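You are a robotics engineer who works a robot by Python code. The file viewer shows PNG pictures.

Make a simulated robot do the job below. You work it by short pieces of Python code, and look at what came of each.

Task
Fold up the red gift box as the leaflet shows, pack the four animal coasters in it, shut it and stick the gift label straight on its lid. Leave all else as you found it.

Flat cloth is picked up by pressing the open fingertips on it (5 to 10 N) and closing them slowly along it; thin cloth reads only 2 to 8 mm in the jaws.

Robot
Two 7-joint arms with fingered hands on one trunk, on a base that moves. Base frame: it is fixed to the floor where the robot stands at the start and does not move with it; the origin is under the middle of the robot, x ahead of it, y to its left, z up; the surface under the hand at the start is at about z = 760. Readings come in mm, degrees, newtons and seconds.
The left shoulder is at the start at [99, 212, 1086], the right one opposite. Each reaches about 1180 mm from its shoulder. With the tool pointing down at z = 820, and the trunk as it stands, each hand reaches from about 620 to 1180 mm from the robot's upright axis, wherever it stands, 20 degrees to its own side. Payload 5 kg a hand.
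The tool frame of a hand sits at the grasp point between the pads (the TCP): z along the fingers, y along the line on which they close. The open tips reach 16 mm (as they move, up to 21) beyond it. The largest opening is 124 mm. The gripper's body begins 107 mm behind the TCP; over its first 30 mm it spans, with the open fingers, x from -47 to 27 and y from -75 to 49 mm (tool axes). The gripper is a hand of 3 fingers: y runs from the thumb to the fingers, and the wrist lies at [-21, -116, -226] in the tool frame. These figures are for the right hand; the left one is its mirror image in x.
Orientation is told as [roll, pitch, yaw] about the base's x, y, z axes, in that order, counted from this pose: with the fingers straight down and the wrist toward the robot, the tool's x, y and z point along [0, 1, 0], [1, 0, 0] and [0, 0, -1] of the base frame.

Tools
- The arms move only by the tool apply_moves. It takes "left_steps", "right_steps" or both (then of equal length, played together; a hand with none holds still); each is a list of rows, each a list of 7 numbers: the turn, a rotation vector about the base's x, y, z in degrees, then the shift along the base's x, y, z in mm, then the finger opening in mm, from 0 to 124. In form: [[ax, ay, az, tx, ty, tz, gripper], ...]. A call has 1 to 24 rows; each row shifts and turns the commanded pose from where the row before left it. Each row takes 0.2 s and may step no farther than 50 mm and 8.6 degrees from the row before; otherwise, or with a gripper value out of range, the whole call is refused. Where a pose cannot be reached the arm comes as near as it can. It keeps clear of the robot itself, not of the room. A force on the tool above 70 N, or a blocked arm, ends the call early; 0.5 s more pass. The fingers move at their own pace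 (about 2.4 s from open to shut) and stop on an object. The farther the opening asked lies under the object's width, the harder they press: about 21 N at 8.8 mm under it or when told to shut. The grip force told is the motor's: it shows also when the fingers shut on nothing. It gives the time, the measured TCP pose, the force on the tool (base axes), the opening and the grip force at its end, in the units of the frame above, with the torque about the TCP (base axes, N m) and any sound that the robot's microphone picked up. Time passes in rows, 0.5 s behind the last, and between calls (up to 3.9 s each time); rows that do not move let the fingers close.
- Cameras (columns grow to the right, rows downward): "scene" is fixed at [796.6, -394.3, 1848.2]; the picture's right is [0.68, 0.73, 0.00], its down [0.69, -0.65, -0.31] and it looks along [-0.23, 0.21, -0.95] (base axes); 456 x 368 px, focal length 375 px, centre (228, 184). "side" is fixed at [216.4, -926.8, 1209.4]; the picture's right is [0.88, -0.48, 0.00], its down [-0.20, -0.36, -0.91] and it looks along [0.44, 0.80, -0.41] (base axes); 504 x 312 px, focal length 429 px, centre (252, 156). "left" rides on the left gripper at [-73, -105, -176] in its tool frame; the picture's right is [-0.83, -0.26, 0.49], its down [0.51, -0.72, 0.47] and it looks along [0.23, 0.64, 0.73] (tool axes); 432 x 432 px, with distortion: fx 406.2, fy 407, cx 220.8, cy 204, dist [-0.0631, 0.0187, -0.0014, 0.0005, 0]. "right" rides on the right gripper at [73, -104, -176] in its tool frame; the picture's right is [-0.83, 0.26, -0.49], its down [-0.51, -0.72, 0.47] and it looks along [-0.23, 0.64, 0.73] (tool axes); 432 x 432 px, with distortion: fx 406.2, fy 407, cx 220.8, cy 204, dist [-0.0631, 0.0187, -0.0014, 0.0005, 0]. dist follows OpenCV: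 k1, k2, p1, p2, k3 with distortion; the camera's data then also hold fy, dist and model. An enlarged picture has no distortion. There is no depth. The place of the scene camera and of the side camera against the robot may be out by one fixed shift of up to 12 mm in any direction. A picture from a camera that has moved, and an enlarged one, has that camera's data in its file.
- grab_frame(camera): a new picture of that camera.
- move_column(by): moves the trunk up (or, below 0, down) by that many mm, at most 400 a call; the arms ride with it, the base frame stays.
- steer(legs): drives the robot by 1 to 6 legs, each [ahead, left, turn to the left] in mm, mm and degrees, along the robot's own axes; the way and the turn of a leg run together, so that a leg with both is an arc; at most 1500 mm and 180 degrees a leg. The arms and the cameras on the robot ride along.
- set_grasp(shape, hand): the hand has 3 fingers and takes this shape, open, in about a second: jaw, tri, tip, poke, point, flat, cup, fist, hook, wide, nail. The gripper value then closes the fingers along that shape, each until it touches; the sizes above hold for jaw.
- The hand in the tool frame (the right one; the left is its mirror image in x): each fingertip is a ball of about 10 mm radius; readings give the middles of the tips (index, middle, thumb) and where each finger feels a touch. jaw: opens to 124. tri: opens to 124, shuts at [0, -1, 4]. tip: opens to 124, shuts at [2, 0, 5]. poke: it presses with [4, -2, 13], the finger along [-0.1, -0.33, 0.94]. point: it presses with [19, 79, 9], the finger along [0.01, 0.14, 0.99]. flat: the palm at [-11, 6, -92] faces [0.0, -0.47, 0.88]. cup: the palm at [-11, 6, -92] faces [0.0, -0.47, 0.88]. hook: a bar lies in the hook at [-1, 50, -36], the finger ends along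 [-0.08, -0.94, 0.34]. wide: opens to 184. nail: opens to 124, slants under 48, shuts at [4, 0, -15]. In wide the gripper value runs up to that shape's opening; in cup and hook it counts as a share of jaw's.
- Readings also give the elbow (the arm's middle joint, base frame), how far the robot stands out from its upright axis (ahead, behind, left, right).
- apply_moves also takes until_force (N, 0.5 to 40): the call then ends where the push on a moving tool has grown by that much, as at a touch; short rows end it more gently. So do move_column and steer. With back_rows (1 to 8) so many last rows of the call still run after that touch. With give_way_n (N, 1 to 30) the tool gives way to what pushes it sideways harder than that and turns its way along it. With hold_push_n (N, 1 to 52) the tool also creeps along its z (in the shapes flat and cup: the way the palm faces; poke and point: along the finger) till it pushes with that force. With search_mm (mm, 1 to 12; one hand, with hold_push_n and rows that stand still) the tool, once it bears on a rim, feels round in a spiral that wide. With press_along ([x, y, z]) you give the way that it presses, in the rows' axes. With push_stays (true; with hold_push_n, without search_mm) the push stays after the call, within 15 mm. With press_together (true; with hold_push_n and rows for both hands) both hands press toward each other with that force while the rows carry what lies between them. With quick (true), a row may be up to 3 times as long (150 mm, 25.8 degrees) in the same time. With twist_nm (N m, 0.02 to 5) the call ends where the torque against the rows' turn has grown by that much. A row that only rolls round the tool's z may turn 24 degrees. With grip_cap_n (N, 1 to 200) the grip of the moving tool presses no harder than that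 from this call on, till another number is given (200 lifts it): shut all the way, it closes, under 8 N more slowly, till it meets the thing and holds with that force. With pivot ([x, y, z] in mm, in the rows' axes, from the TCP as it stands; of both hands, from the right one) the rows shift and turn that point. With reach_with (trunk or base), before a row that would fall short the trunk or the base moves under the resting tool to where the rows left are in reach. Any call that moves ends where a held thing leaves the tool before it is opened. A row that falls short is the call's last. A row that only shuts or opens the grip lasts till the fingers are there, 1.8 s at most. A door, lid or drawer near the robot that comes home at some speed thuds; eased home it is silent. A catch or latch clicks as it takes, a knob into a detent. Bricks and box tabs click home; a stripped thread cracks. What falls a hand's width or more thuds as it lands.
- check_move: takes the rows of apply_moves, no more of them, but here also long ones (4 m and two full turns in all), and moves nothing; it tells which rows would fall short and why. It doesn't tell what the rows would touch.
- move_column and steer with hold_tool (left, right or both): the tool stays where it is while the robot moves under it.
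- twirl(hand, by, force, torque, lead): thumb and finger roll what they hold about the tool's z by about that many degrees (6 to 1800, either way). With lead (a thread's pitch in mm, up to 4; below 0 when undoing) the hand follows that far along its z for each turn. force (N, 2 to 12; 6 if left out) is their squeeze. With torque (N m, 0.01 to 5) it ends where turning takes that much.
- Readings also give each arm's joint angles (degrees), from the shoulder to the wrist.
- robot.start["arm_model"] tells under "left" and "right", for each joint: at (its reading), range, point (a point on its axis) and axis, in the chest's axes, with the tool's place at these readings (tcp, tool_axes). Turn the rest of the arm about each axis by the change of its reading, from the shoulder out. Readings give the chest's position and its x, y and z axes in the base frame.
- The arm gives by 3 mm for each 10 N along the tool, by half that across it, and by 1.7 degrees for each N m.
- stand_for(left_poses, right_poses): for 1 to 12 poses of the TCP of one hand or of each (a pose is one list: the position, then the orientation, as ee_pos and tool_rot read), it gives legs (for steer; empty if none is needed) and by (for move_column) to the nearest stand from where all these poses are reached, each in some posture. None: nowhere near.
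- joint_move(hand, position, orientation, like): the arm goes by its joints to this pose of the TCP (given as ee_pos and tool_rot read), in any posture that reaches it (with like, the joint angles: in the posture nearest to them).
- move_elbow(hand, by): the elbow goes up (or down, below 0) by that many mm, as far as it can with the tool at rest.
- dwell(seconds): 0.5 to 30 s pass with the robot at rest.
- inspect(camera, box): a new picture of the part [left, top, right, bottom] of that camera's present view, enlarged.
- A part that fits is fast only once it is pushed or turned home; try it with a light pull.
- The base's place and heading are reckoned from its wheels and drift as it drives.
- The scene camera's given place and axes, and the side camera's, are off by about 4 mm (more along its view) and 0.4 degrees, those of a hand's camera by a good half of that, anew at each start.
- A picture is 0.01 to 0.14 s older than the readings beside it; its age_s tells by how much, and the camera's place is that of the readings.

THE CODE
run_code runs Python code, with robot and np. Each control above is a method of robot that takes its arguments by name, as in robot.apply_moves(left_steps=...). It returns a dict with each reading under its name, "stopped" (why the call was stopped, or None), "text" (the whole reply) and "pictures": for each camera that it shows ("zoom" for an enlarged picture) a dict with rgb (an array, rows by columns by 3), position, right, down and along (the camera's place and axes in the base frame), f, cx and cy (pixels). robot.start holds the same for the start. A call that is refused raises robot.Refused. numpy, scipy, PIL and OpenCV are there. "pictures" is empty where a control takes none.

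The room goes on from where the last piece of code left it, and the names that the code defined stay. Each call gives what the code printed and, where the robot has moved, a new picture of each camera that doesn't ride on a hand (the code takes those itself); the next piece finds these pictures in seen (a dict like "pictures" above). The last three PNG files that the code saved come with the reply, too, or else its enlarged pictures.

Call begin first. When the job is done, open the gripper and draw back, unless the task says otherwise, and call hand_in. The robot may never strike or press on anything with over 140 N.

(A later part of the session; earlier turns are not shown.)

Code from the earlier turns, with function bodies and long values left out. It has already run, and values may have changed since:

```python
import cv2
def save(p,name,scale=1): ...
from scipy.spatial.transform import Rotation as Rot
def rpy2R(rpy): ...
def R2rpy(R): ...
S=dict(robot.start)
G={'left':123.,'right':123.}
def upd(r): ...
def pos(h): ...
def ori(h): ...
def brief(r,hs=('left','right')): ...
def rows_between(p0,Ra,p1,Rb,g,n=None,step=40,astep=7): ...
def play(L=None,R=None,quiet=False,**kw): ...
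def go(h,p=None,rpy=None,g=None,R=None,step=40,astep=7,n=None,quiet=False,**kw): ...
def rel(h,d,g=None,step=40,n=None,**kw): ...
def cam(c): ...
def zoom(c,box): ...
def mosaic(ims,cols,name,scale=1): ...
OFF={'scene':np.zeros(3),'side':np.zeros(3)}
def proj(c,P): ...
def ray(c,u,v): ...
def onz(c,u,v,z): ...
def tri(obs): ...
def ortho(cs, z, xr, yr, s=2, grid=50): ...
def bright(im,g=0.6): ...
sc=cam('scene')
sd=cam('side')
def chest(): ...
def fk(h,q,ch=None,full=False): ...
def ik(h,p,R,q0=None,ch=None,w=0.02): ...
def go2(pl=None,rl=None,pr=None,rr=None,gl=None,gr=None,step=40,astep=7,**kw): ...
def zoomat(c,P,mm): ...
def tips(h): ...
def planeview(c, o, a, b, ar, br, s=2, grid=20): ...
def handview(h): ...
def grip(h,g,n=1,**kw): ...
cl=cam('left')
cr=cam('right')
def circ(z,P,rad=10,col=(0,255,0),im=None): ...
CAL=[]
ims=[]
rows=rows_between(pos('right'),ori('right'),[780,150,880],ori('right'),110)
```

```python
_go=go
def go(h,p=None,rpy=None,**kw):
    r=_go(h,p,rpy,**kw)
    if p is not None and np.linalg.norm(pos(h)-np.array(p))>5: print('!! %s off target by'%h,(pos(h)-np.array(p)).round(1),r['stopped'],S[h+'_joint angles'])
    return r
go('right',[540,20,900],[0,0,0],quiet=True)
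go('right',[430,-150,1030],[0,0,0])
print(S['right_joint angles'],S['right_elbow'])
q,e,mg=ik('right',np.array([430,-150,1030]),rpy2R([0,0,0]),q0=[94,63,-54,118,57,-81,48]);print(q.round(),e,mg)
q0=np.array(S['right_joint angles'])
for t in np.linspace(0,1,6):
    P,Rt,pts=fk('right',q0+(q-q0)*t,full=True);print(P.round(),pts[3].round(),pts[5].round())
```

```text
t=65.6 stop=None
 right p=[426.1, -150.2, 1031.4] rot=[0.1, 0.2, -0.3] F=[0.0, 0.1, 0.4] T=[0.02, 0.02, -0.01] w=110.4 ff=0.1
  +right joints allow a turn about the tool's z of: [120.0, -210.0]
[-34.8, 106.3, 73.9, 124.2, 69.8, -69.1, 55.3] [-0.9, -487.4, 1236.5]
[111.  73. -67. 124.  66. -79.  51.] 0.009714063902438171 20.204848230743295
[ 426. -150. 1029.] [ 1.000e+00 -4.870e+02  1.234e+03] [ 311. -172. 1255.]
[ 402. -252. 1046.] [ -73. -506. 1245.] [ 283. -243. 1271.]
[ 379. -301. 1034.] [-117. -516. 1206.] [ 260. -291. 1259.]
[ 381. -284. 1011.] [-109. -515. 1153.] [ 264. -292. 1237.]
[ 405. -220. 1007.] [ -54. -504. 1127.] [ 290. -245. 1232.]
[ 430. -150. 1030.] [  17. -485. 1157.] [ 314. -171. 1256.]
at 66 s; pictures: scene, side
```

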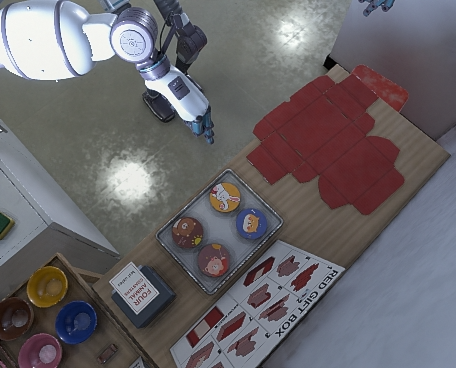

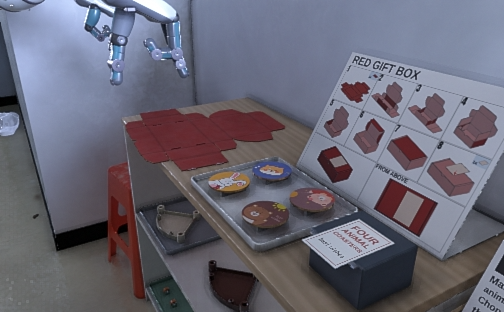

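```python
r=upd(robot.joint_move(hand='right',position=[430,-150,1030],orientation=[0,0,0],like=[100,62,-56,122,60,-83,50]));brief(r);print(S['right_joint angles'],S['right_elbow'])
CAL=CAL[:8];ims=[]
go('right',[540,20,880],[0,0,10],quiet=True)
for p,rpy in [([600,270,810],[0,0,0]),([760,120,880],[0,0,-15]),([560,-40,830],[0,0,-15])]:
    go('right',p,rpy,quiet=True);grip('right',110,2,quiet=True)
    T=tips('right');print(pos('right'),S['right_tool_rot'],T[[0,2]].round(1),S['right_joint angles'],S['right_elbow'])
    for c in ('scene','side'):
        for k in (0,2):
            z=zoomat(c,T[k],110);CAL.append((c,z,T[k]));ims.append(circ(z,T[k]))
mosaic(ims,4,'a.png',0.8)
```

```text
t=74.6 stop=None
 left p=[479.1, 473.6, 979.4] rot=[0.1, -0.1, -0.2] F=[0.8, -0.6, 0.2] T=[0.02, -0.01, -0.02] w=0.0 ff=0.0
 right p=[429.2, -149.2, 1030.9] rot=[0.3, 0.1, 0.1] F=[0.4, 0.2, -0.8] T=[0.0, 0.01, -0.01] w=110.4 ff=0.1
[96.8, 70.2, -50.4, 123.8, 64.1, -83.5, 48.6] [28.0, -476.9, 1119.8]
[604.1 269.5 810.4] [-0.3, 0.0, 0.2] [[662.6 270.4 803.2]
 [537.8 269.9 807.6]] [94.0, 15.2, -69.5, 85.8, 29.6, -82.7, 63.0] [268.8, -126.9, 978.1]
[760.9 120.9 878.1] [0.0, 0.0, -15.0] [[817.6 106.4 870.9]
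 [697.  138.6 875.3]] [102.1, 15.4, -63.5, 62.5, 33.1, -78.3, 56.7] [292.3, -131.1, 1048.5]
[558.2 -39.3 831.9] [0.0, 0.0, -15.0] [[616.3 -53.5 825.4]
 [494.3 -21.6 829.1]] [87.2, 45.6, -60.6, 105.7, 34.6, -84.5, 66.4] [148.8, -354.5, 997.2]
at 84 s; pictures: scene, side, a.png
```

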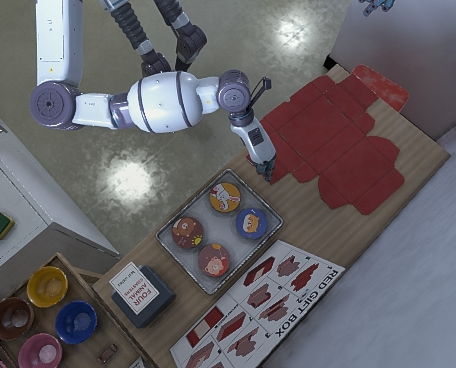

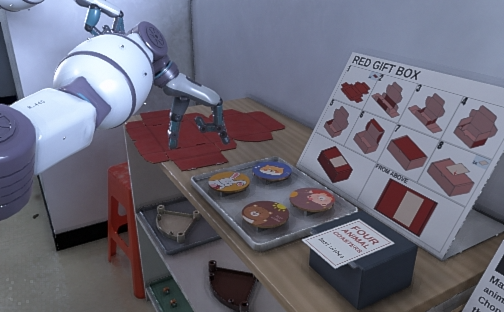

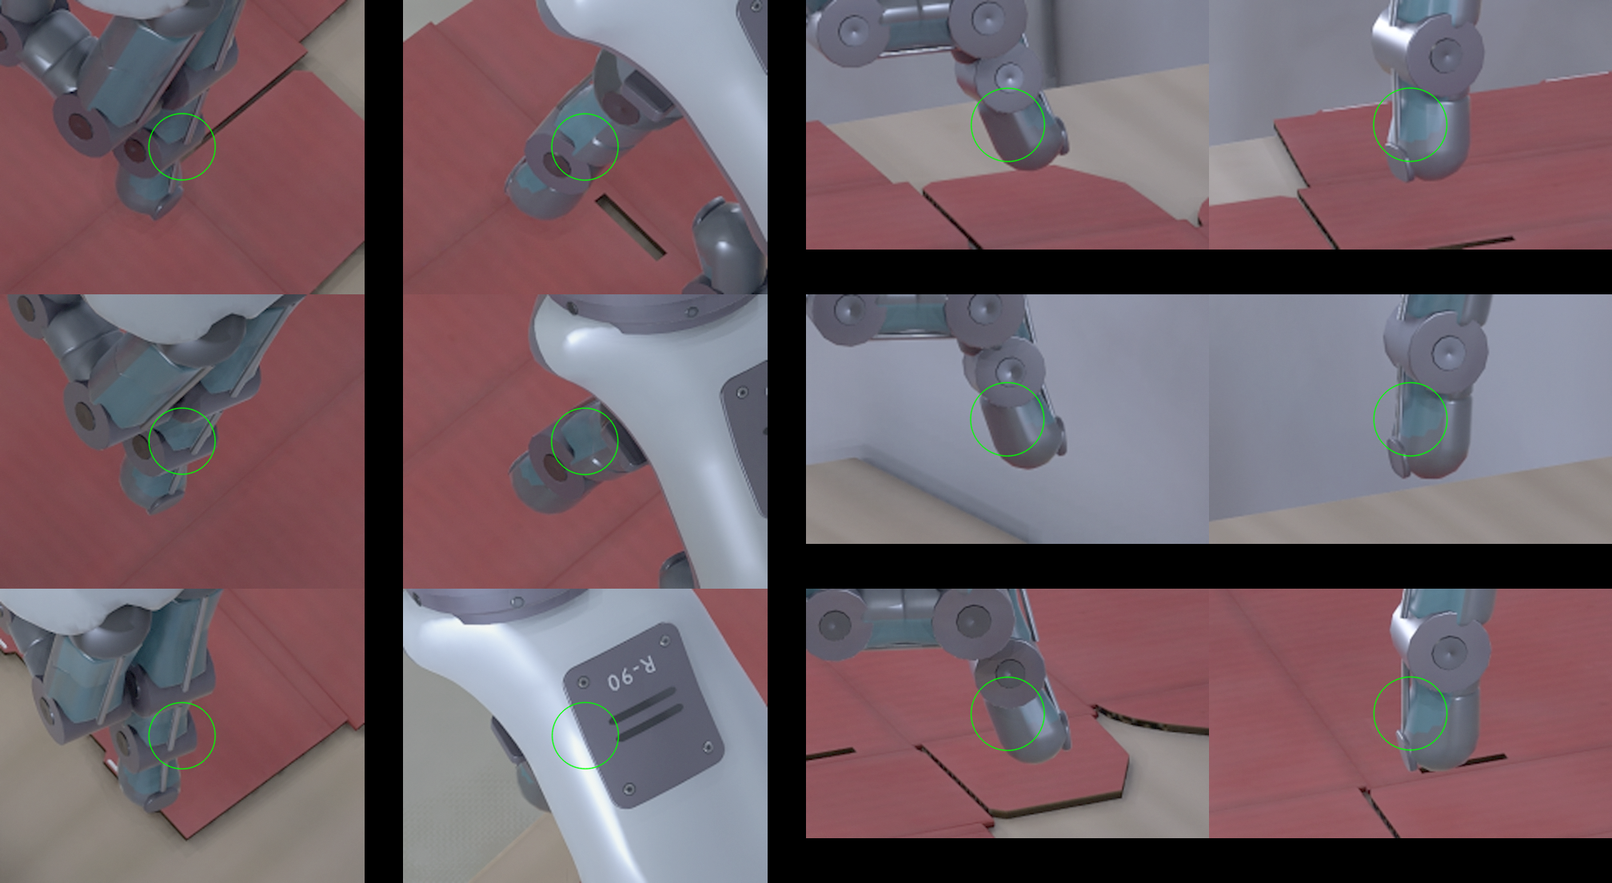

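```python
A=np.array([sc['right'],sc['down'],sd['right'],sd['down']]);b=np.array([-11.3,11.8,6.7,5.6])
D=np.linalg.lstsq(A,b,rcond=None)[0];res=b-A@D;print(D,res)
OFF['scene']=-(D+res[0]*A[0]+res[1]*A[1]);OFF['side']=-(D+res[2]*A[2]+res[3]*A[3]);print(OFF)
def fx(c,name):
    c=dict(c);c['position']=c['position']+OFF[name];return c
go('right',[400,-120,950],[0,0,0],quiet=True)
tiles=[fx(zoom('scene',[x,y,x+100,y+81]),'scene') for x in (240,325) for y in (60,110,155)]
save(bright(ortho(tiles,762,[430,960],[-60,480],2.4)),'a.png')
r=go('left',[590,300,900],[0,0,-60]);print(S['left_joint angles'],S['left_elbow'])
```

```text
[  0.22919365 -15.86749575  -0.41288406] [ 0.12017936  1.20028375 -1.13476335 -0.40929821]
{'scene': array([-1.14354104, 16.55987729,  0.78653239]), 'side': array([ 0.68515374, 15.1751142 ,  0.03923573])}
t=88.8 stop=None
 left p=[590.6, 296.7, 901.2] rot=[0.3, 0.3, -60.3] F=[-0.1, -0.4, 0.1] T=[0.04, 0.0, 0.02] w=0.0 ff=0.0
  +left joints allow a turn about the tool's z of: [150.0, -190.0]
[96.5, 38.9, -59.0, 87.4, 82.3, -68.7, -20.7] [200.4, 662.2, 1040.3]
at 89 s; pictures: scene, side, a.png
```

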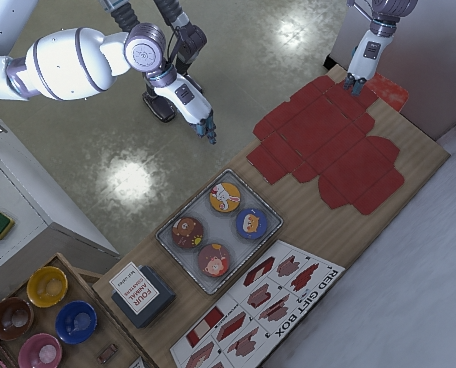

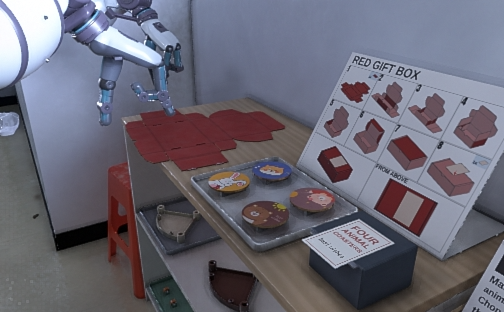

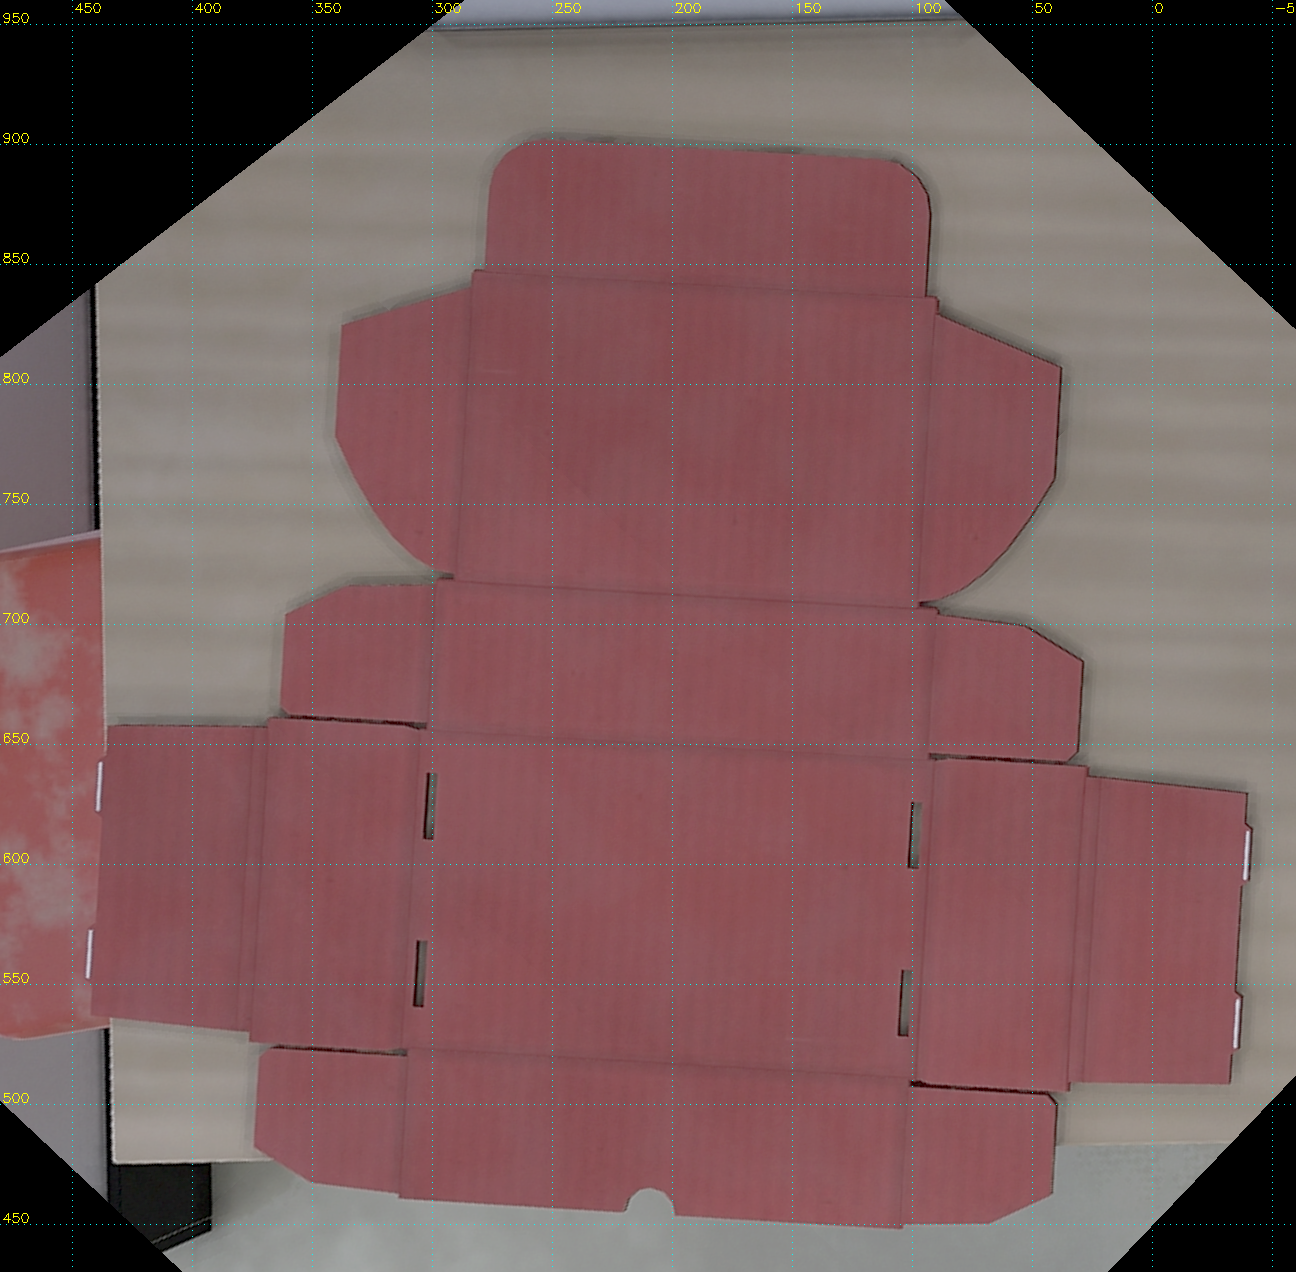

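```python
BX={'c':np.array([583.3,202.]),'yaw':-3.45,'z':762.}
def BR(): return Rot.from_euler('z',BX['yaw'],degrees=True).as_matrix()
def B(u,v,w=0): return np.r_[BX['c'],BX['z']]+BR()@np.array([u,v,w],float)
def Binv(P): return (np.array(P)-np.r_[BX['c'],BX['z']])@BR()
def Bori(rpy): return BR()@rpy2R(rpy)
def tcp_for(h,k,P,R,tip=None): return np.array(P)-R@np.array(S[h+'_fingertips'][k] if tip is None else tip)
R=Bori([0,0,-85])
go('left',tcp_for('left',0,B(5,55,60),R),R=R)
go('left',tcp_for('left',0,B(5,55,22),R),R=R,quiet=True)
r=rel('left',[0,0,-20],n=10,until_force=2.5)
print(tips('left')[0],Binv(tips('left')[0]));print(r['text'])
```

```text
t=91.0 stop=None
 left p=[597.0, 258.2, 826.7] rot=[-0.4, 0.0, -88.3] F=[0.5, 0.1, 0.1] T=[-0.03, 0.02, -0.01] w=0.0 ff=0.0
  +left joints allow a turn about the tool's z of: [120.0, -210.0]
t=93.8 stop=stopped in row 7 (left hand): the force on the tool changed by as much as was asked; the commanded pose now lies on the row's line, as far along as the tool got
 left p=[596.9, 254.8, 779.2] rot=[0.3, 0.0, -88.3] F=[0.1, 0.1, 2.1] T=[-0.06, 0.0, -0.02] w=0.0 ff=0.0
  +left_touch: [[-8.0, 5.3, 15.3], None, None]
  +left joints allow a turn about the tool's z of: [110.0, -220.0]
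  +stopped in row 7 (left hand): the force on the tool changed by as much as was asked; the commanded pose now lies on the row's line, as far along as the tool got
[592.93793292 254.08214439 775.67910412] [ 6.48629385 52.56774208 13.67910412]
clock: 93.8
left_ee_pos: [596.9, 254.8, 779.2]
left_tool_rot: [0.3, 0.0, -88.3]
left_force: [0.1, 0.1, 2.1]
left_torque: [-0.06, 0.0, -0.02]
left_gripper_width: 0.0
left_finger_force: 0.0
left_shape: poke
left_fingertips: [[-4.0, 0.6, 3.5], [12.7, -4.0, -57.5], [-8.9, -4.6, -48.8]]
left_touch: [[-8.0, 5.3, 15.3], -, -]
left_joint angles: [92.3, 28.6, -60.4, 69.9, 92.3, -73.1, -58.7]
left_elbow: [226.0, 588.2, 985.5]
right_ee_pos: [401.2, -123.8, 951.7]
right_tool_rot: [0.4, 0.0, -0.3]
right_force: [-0.6, -0.2, -0.3]
right_torque: [-0.03, 0.0, 0.0]
right_gripper_width: 110.4
right_finger_force: 0.0
right_shape: tip
right_fingertips: [[1.3, 59.8, 6.5], [-12.9, -3.7, -56.1], [0.6, -66.3, 2.8]]
right_joint angles: [86.9, 71.1, -52.1, 129.6, 55.1, -78.7, 55.4]
right_elbow: [5.4, -480.8, 1098.1]
left joints allow a turn about the tool's z of: [110.0, -220.0]
trunk travel left (down, up): [-377.0, 187.0]
robot x, y, heading: [-249.5, 169.0, 0.2]
stands out: [916.0, 278.0, 509.0, 744.0]
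chest position: [-178.4, 173.9, 1192.9]
chest axes: [[0.8562, 0.0048, -0.5166], [-0.0057, 1.0, -0.0001], [0.5166, 0.003, 0.8562]]
stopped in row 7 (left hand): the force on the tool changed by as much as was asked; the commanded pose now lies on the row's line, as far along as the tool got
at 94 s; pictures: scene, side
```

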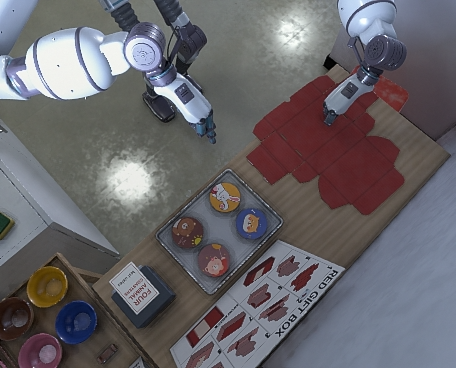

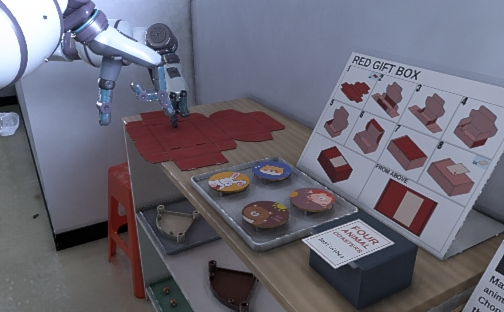

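```python
BX['z']=763.
def hold(h,F=12,n=5):
    return play(**{('L' if h=='left' else 'R'):[[0]*6+[G[h]]]*n},hold_push_n=F,press_along=[0,0,-1],push_stays=True)
r=hold('left',12)
upd(robot.set_grasp(shape='nail',hand='right'));G['right']=60
grip('right',60,3,quiet=True);print(S['right_fingertips'])
R=Bori([0,-40,0])
go('right',tcp_for('right',2,B(-175,-55,60),R),R=R)
go('right',tcp_for('right',2,B(-155,-55,-18),R),R=R)
print(Binv(tips('right')).round(1),S['right_elbow'],S['right_joint angles'])
def views(P,mm=300,name='a.png',hs=('right',),scale=1.3):
    ims=[bright(zoomat('scene',P,mm)),bright(zoomat('side',P,mm))]+[bright(cam(h)) for h in hs]
    mosaic(ims,2,name,scale)
views(B(-90,-20,10),hs=('left','right'))
```

```text
t=95.3 stop=None
 left p=[595.9, 253.2, 777.3] rot=[0.4, -0.2, -88.3] F=[-0.1, 0.8, 11.0] T=[-0.05, 0.09, -0.03] w=0.0 ff=0.0
  +left_mean force: [-0.28, 1.22, 10.02]
  +left_still pressing with: 12
  +left_touch: [[-8.1, 5.0, 13.7], None, None]
  +right_mean force: [-0.12, -0.14, -0.04]
  +left joints allow a turn about the tool's z of: [110.0, -220.0]
[[1.4, 39.2, -4.6], [-12.5, -3.9, -57.3], [0.8, -41.0, -5.9]]
t=101.0 stop=None
 right p=[441.2, 154.1, 846.0] rot=[-0.1, -40.0, -3.6] F=[-1.3, 0.0, -0.4] T=[-0.01, -0.04, 0.0] w=60.1 ff=0.1
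  +left_still pressing with: 12
  +left_touch: [[-8.2, 6.2, 14.7], None, None]
  +right joints allow a turn about the tool's z of: [110.0, -320.0]
t=102.1 stop=None
 right p=[459.5, 153.4, 763.8] rot=[-0.1, -40.2, -3.3] F=[0.2, -0.6, 0.7] T=[0.04, -0.02, 0.0] w=60.1 ff=0.0
  +left_still pressing with: 12
  +left_touch: [[-7.9, 5.8, 14.9], None, None]
  +right joints allow a turn about the tool's z of: [130.0, -130.0]
[[ -93.7  -54.5   29.6]
 [-160.6  -68.5   42.1]
 [-155.8  -55.2  -21.2]] [111.2, -278.8, 867.0] [70.4, 34.7, -77.5, 118.1, -31.0, -82.3, 85.7]
at 102 s; pictures: scene, side, a.png
```

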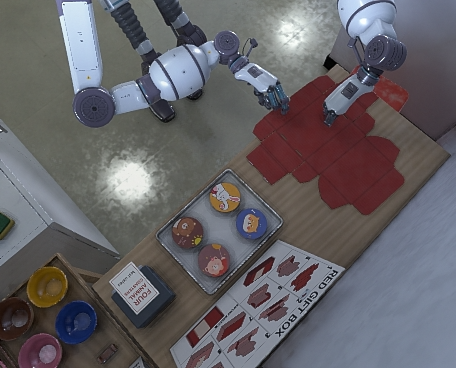

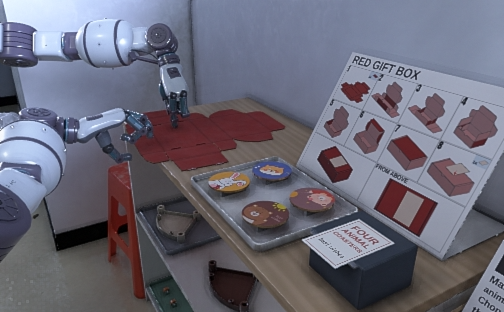

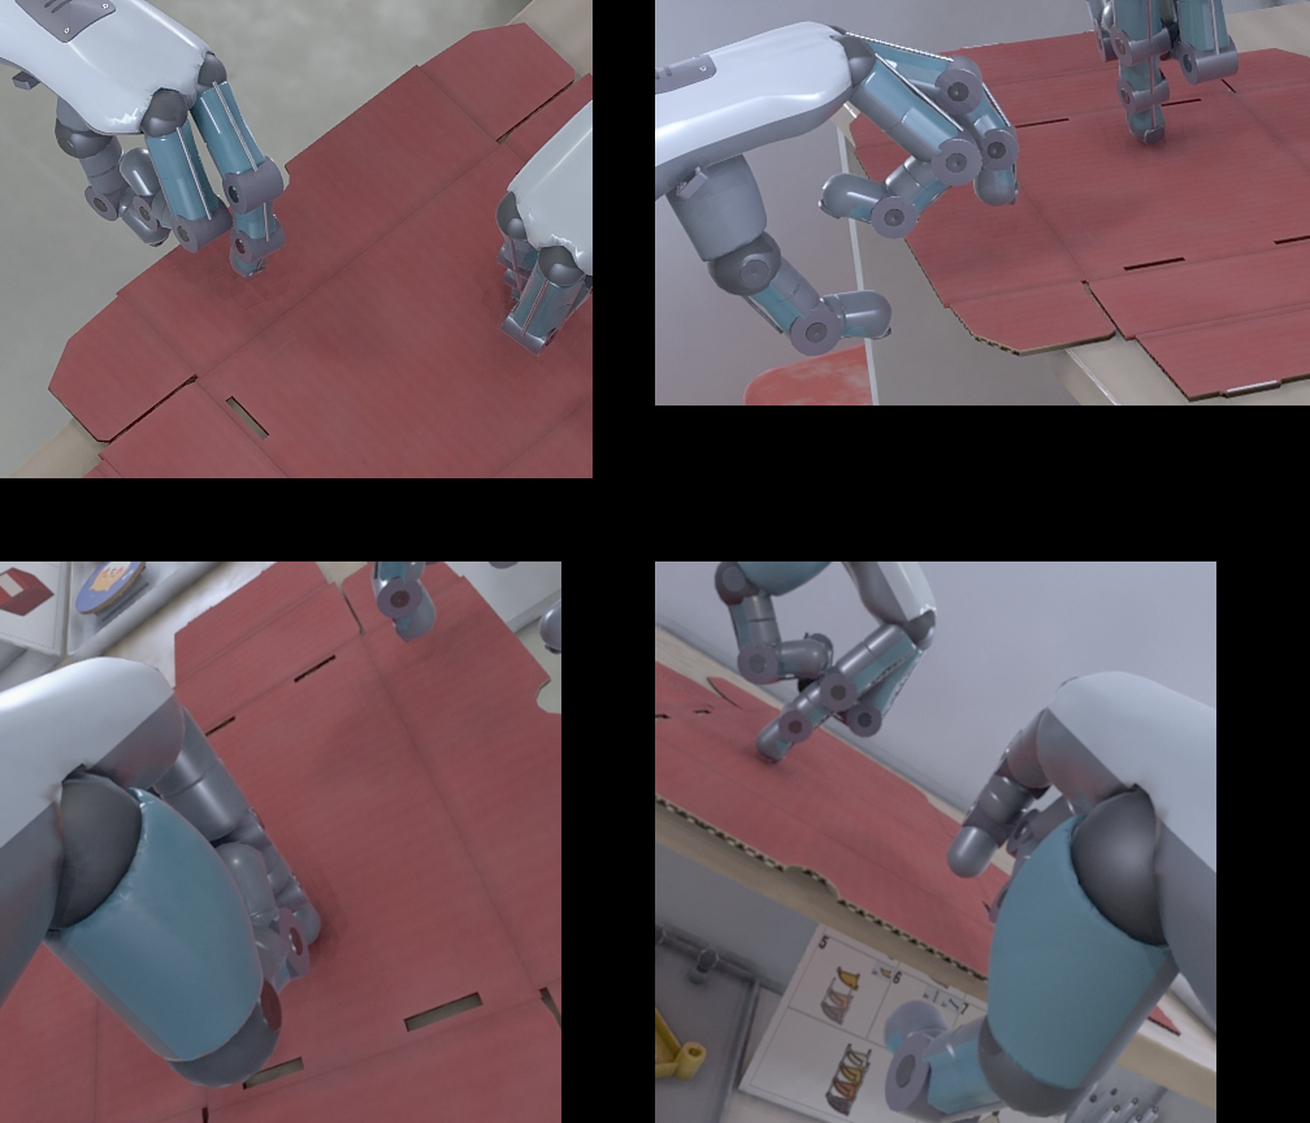

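```python
def path_rows(h,wps,g=None,step=30,astep=7,start=None):
    p,R=(pos(h),ori(h)) if start is None else start;rows=[]
    for w in wps:
        gg=w[2] if len(w)>2 else (G[h] if g is None else g)
        rows+=rows_between(p,R,w[0],w[1],gg,None,step,astep);p,R=np.array(w[0],float),w[1]
    return rows
def path(h,wps,g=None,step=30,astep=7,still=0,**kw):
    rows=path_rows(h,wps,g,step,astep)
    rows+=[[0]*6+[rows[-1][6]]]*still
    r=play(**{('L' if h=='left' else 'R'):rows},**kw)
    e=pos(h)-wps[-1][0]
    if np.linalg.norm(e)>5: print('!! off',e.round(1),r['stopped'],S[h+'_joint angles'])
    return r
def tp(h,k,P,R): return (tcp_for(h,k,P,R),R)
def front_wp(th,r=49.5,off=12.5,v=-55,pitch=None):
    t=np.radians(th);u=-66.5-r*np.cos(t)-off*np.sin(t);w=r*np.sin(t)-off*np.cos(t)
    return tp('right',2,B(u,v,w),Bori([0,-40+0.15*th if pitch is None else pitch,0]))
wp=[tp('right',2,B(-117,-55,-18),Bori([0,-40,0]))]+[front_wp(t) for t in range(0,31,6)]
r=path('right',wp,step=12,still=5)
r=path('right',[front_wp(t) for t in range(36,61,6)],step=12,still=5)
views(B(-70,-20,20),hs=('left','right'))
```

```text
t=105.1 stop=None
 right p=[502.3, 151.6, 794.9] rot=[-0.1, -35.7, -2.9] F=[0.2, -1.2, -4.4] T=[-0.04, -0.16, 0.07] w=59.7 ff=0.0
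  +left_mean force: [-0.34, 3.96, 13.89]
  +left_still pressing with: 12
  +left_touch: [[-8.7, 7.8, 14.4], None, None]
  +right_mean force: [-0.18, -1.02, -5.13]
  +right_touch: [None, None, [0.1, -33.7, -10.4]]
  +right joints allow a turn about the tool's z of: [120.0, -110.0]
t=107.3 stop=None
 right p=[518.0, 152.4, 815.8] rot=[0.1, -30.8, -3.9] F=[-2.7, -1.6, -4.7] T=[-0.03, -0.11, 0.03] w=59.9 ff=0.1
  +left_mean force: [3.06, 3.08, 12.67]
  +left_still pressing with: 12
  +left_touch: [[-6.9, 10.0, 14.7], None, None]
  +right_mean force: [-2.56, -2.12, -5.36]
  +right_touch: [None, None, [0.9, -32.5, -8.2]]
  +right joints allow a turn about the tool's z of: [110.0, -290.0]
at 107 s; pictures: scene, side, a.png
```

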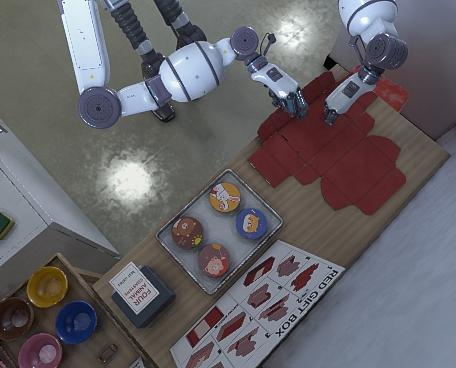

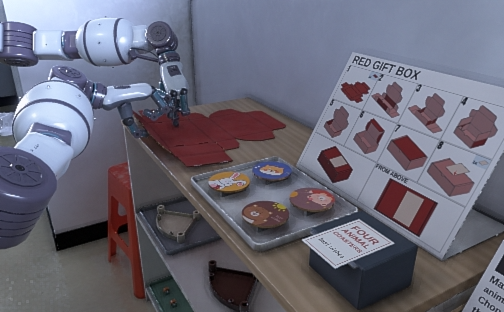

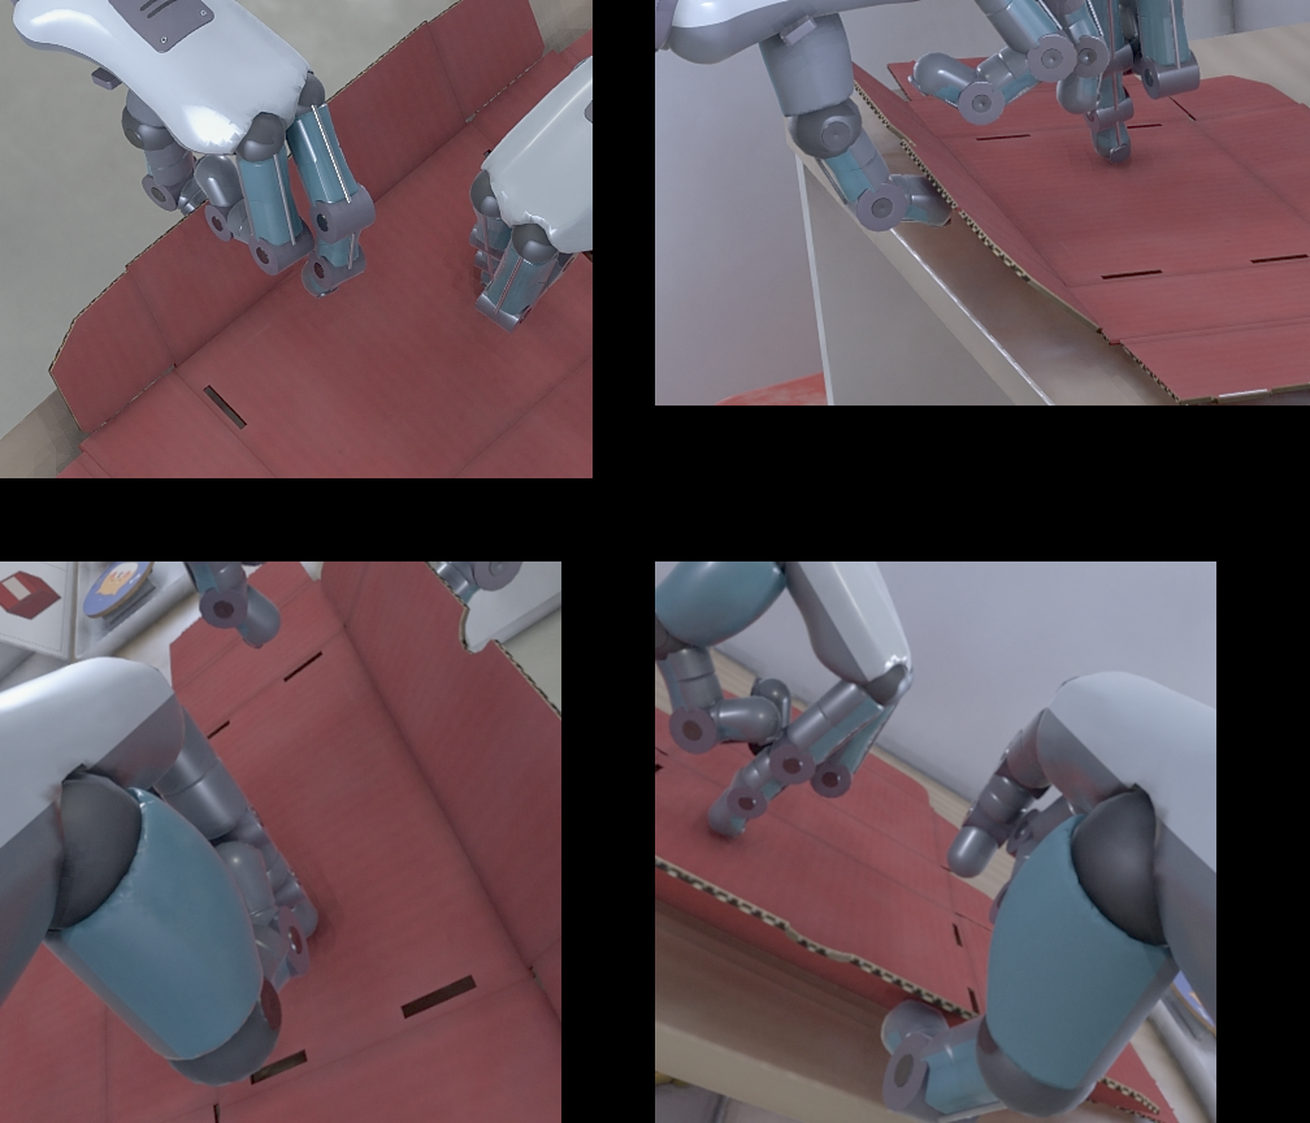

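```python
r=path('right',[front_wp(t) for t in (48,36,24)]+[tp('right',2,B(-150,-55,5),Bori([0,-36,0]))],step=12,still=2)
views(B(-70,-20,20),hs=('left','right'))
def boxortho(w=0,ur=(-150,340),vr=(-270,270),s=2.2,cs=None):
    if cs is None:
        cs=[zoomat('scene',B(u,v,w),330) for u in np.linspace(ur[0]+90,ur[1]-90,3) for v in np.linspace(vr[0]+90,vr[1]-90,3)]
    out=None
    for c in cs:
        o=B(0,0,w);a=-BR()[:,1];b=-BR()[:,0]
        A,Bb=np.meshgrid(np.arange(-vr[1],-vr[0],1/s),np.arange(-ur[1],-ur[0],1/s))
        P=o+A[...,None]*a+Bb[...,None]*b
        uv=proj(c,P.reshape(-1,3)).reshape(A.shape+(2,)).astype(np.float32)
        im=cv2.remap(c['rgb'],uv[...,0]-.5,uv[...,1]-.5,cv2.INTER_CUBIC);h,wd=c['rgb'].shape[:2]
        m=(uv[...,0]>2)&(uv[...,0]<wd-2)&(uv[...,1]>2)&(uv[...,1]<h-2)
        if out is None: out=np.zeros_like(im)
        out[m]=im[m]
    out=bright(out)
    for x in range(-400,400,50):
        if ur[0]<x<ur[1]: k=int((ur[1]-x)*s);out[k,::6]=(0,255,255);cv2.putText(out,'%d'%x,(2,k-2),0,.45,(255,255,0),1)
        if vr[0]<x<vr[1]: k=int((vr[1]-x)*s);out[::6,k]=(0,255,255);cv2.putText(out,'%d'%x,(k+2,12),0,.45,(255,255,0),1)
    for u in (-35,35):
        for v in (-101.2,101.2): cv2.circle(out,(int((vr[1]-v)*s),int((ur[1]-u)*s)),2,(0,255,0),-1)
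    return out
save(boxortho(-1),'b.png')
```

```text
t=109.6 stop=None
 right p=[466.8, 151.5, 787.4] rot=[0.2, -36.0, -3.5] F=[0.9, -0.5, 0.2] T=[0.01, 0.01, 0.01] w=59.9 ff=0.0
  +left_mean force: [2.49, -0.63, 10.97]
  +left_still pressing with: 12
  +left_touch: [[-8.2, 9.8, 14.9], None, None]
  +right_mean force: [-0.06, -0.16, 0.21]
  +right joints allow a turn about the tool's z of: [120.0, -120.0]
at 110 s; pictures: scene, side, a.png, b.png
```

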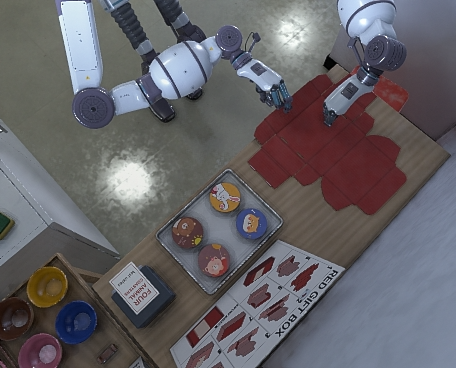

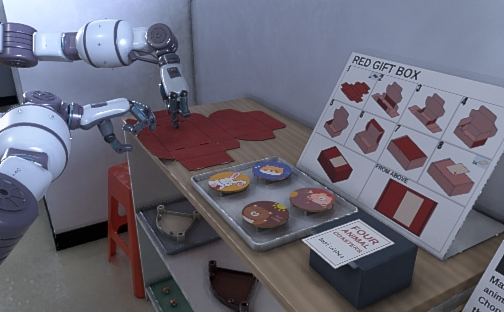

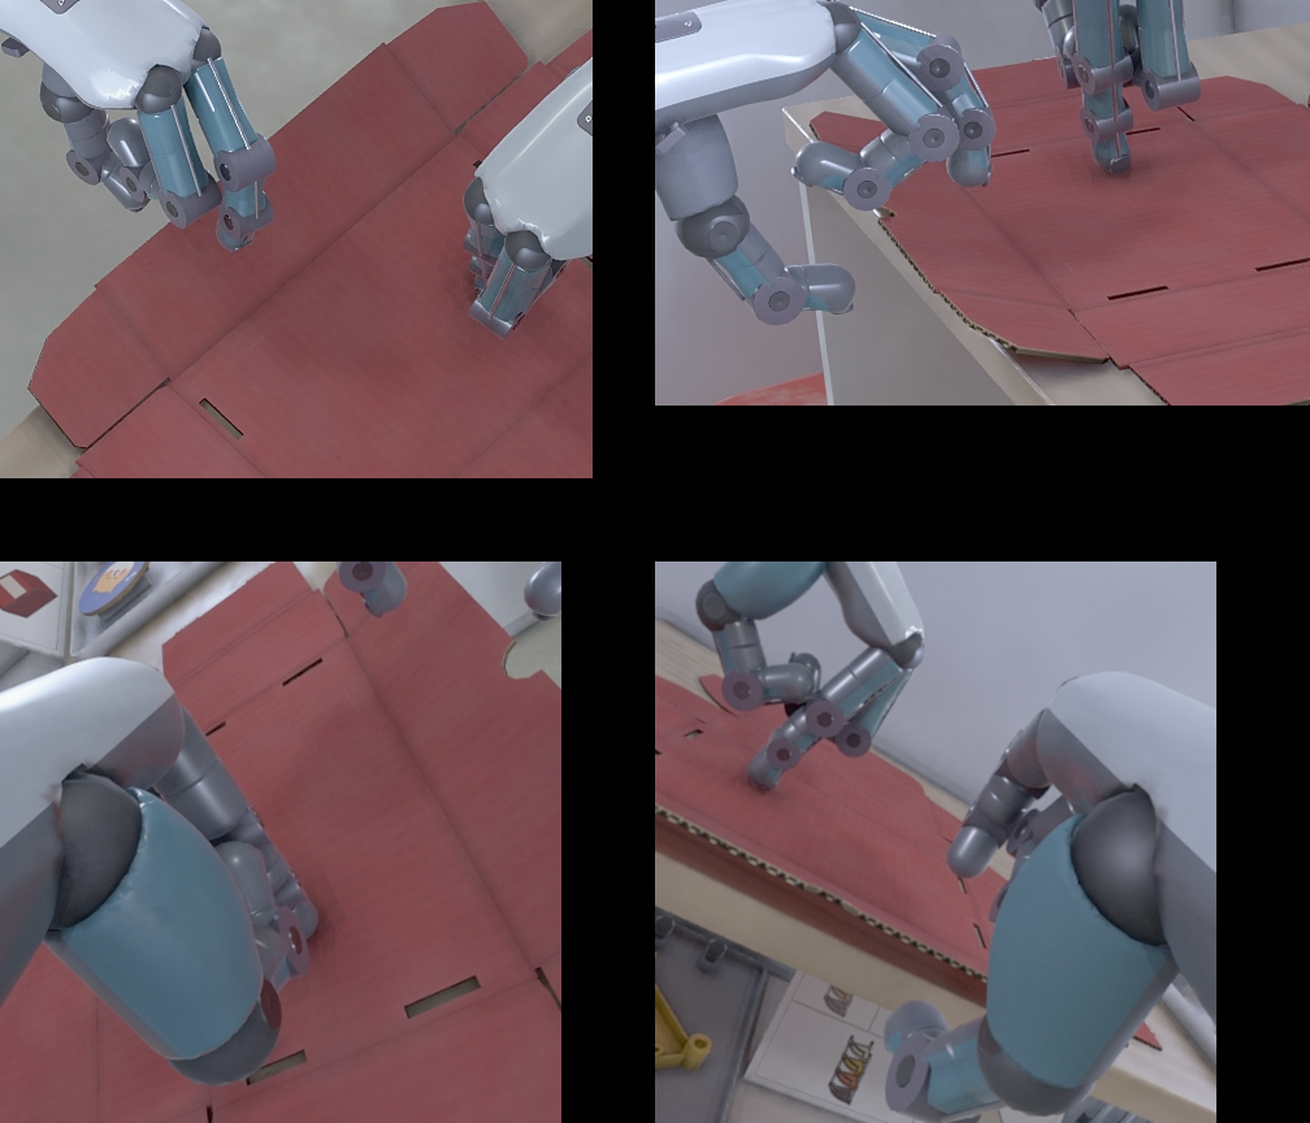

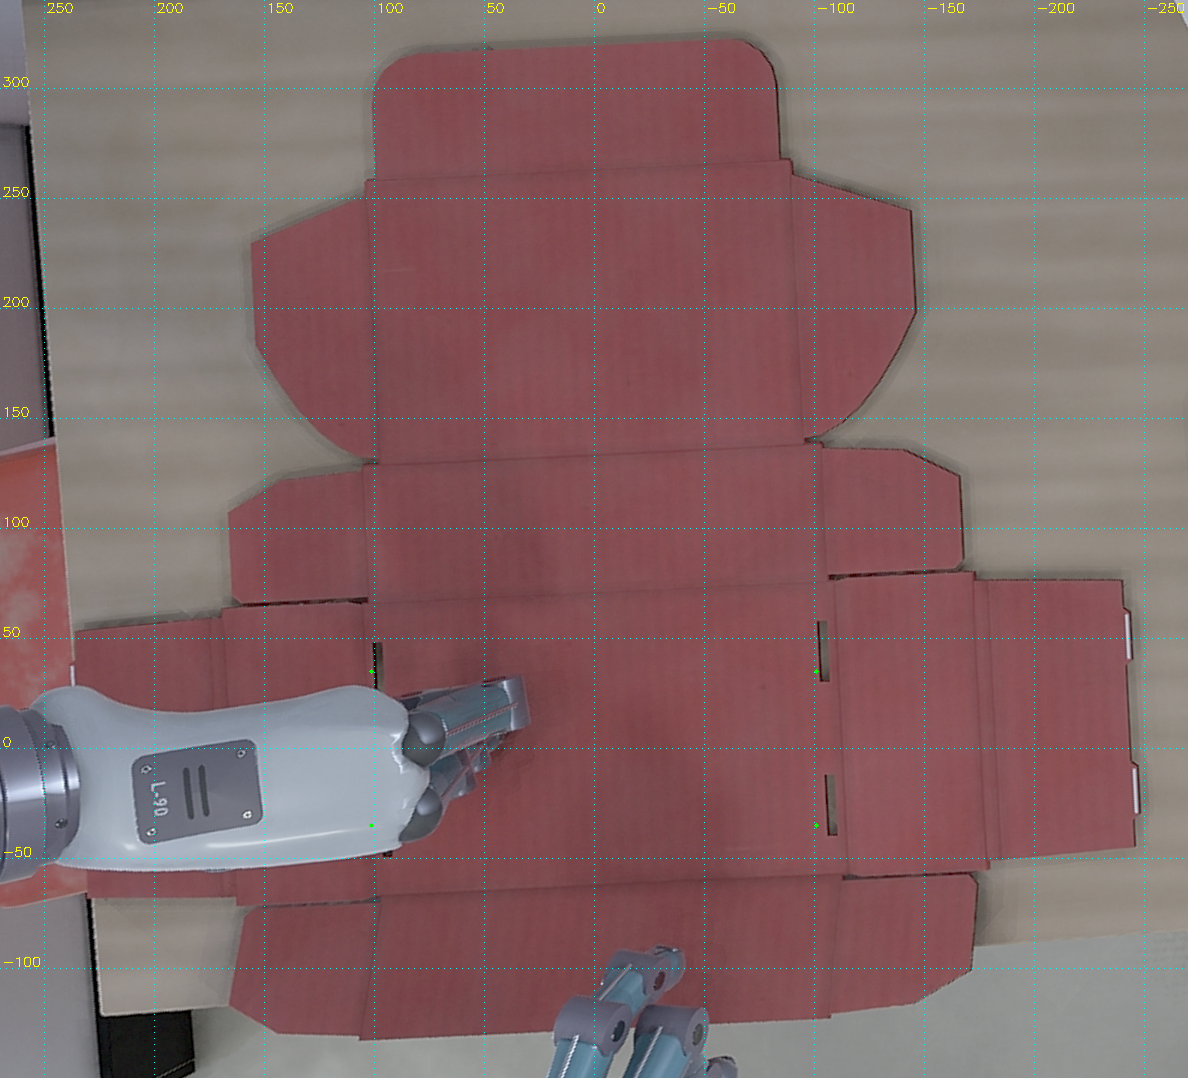

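```python
# flat outlines (u forward, v left), right-hand side parts are mirrored
def mir(P): return [(u,-v) for u,v in P][::-1]
PAN={}
def addp(n,par,h0,h1,poly): PAN[n]=dict(par=par,h0=np.array([*h0,0.]),h1=np.array([*h1,0.]),poly=np.array([[u,v,0.] for u,v in poly]))
addp('base',None,(0,0),(0,1),[(-66.5,-107.5),(66.5,-107.5),(66.5,107.5),(-66.5,107.5)])
addp('front','base',(-66.5,0),(-66.5,1),[(-66.5,-105),(-129,-105),(-129,-10),(-121,-7),(-118,0),(-121,7),(-129,10),(-129,105),(-66.5,105)])
addp('back','base',(66.5,1),(66.5,0),[(66.5,-105),(129.5,-105),(129.5,105),(66.5,105)])
addp('lid','back',(129.5,1),(129.5,0),[(129.5,-97),(259,-97),(259,97),(129.5,97)])
addp('tuck','lid',(259,1),(259,0),[(259,-92),(298,-92),(310,-87),(315,-75),(315,75),(310,87),(298,92),(259,92)])
for s,sg in (('L',1),('R',-1)):
    def side(n,par,v0,poly): addp(n+s,par,(0,sg*v0),(sg,sg*v0),[(u,sg*v) for u,v in poly])
    side('fe','front',104.5,[(-68.5,104.5),(-68.5,162),(-72,165.5),(-110,165.5),(-124,141),(-127,104.5)])
    side('be','back',104.5,[(68.5,104.5),(68.5,162),(72,165.5),(110,165.5),(124,141),(127,104.5)])
    side('wing','lid',97,[(131,97),(135,107),(146,122),(163,137),(186,151),(233,151),(252,97)])
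    side('out','base',107.5,[(-67,107.5),(-67,171.5),(67,171.5),(67,107.5)])
    side('top','out'+s,171.5,[(-63.5,171.5),(-63.5,177.3),(63.5,177.3),(63.5,171.5)])
    side('in','top'+s,177.3,[(-63.5,177.3),(-60.5,238),(-47,238),(-45,240.5),(-24,240.5),(-22,238),(22,238),(24,240.5),(45,240.5),(47,238),(60.5,238),(63.5,177.3)])
ANG={n:0. for n in PAN}
def ptrans(n,ang=None):
    ang=ang or ANG
    if n=='base': return np.eye(3),np.zeros(3)
    p=PAN[n];Rp,tp_=ptrans(p['par'],ang);a=p['h1']-p['h0'];a=a/np.linalg.norm(a)
    R=Rot.from_rotvec(a*np.radians(ang[n])).as_matrix();h=p['h0']+[0,0,-1.3]
    return Rp@R,tp_+Rp@(h-R@h)
def PP(n,u,v,w=0,ang=None):
    R,t=ptrans(n,ang);return B(*(R@np.array([u,v,w],float)+t))
def PR(n,ang=None): return BR()@ptrans(n,ang)[0]
def overlay(c,ang=None,k=1,names=None):
    im=bright(c).copy()
    if k!=1: im=cv2.resize(im,None,fx=k,fy=k,interpolation=cv2.INTER_CUBIC)
    for n,p in PAN.items():
        if names and n not in names: continue
        P=np.array([PP(n,q[0],q[1],-0.5,ang) for q in p['poly']])
        if ((P-c['position'])@c['along']).min()<20: continue
        uv=proj(c,P)*k-.5
        if np.abs(uv).max()>5000: continue
        cv2.polylines(im,[(uv*16).astype(np.int32)],True,(0,255,0),1,cv2.LINE_AA,4)
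    for u in (-35,35):
        for v in (-101.2,101.2):
            uv=proj(c,[B(u-13,v),B(u+13,v)])*k-.5
            if np.abs(uv).max()<5000: cv2.polylines(im,[(uv*16).astype(np.int32)],False,(255,255,0),1,cv2.LINE_AA,4)
    return im
def shiftbox(du,dv,dyaw):
    BX['c']=B(du,dv)[:2];BX['yaw']+=dyaw;print(BX)
shiftbox(4.3,-3.1,2.85);ANG['front']=17
def ov(P=None,mm=620,name='a.png',k=2,ang=None):
    P=B(40,0,40) if P is None else P
    a=zoomat('scene',P,mm);b=zoomat('side',P,mm*0.85)
    save(overlay(a,ang,k),name);save(overlay(b,ang,k),'b.png');return a,b
ov(B(80,0,0),700)
for nm,(p1,p2) in {'leaf top left':((345,268),(353,52)),'leaf bottom left':((278,240),(296,165))}.items():
    print(nm,tri([(fx(sc,'scene'),*p1),(fx(sd,'side'),*p2)]))
```

```text
{'c': array([587.40565689, 198.64685499]), 'yaw': -0.6000000000000001, 'z': 763.0}
leaf top left (array([ 910.23127017, -138.60416225, 1022.85915621]), [0.27704407551527205, 0.2770440755152562])
leaf bottom left (array([ 759.56469095, -145.84677801,  768.51012645]), [1.3309734348710076, 1.3309734348710016])
at 110 s; pictures: a.png, b.png
```

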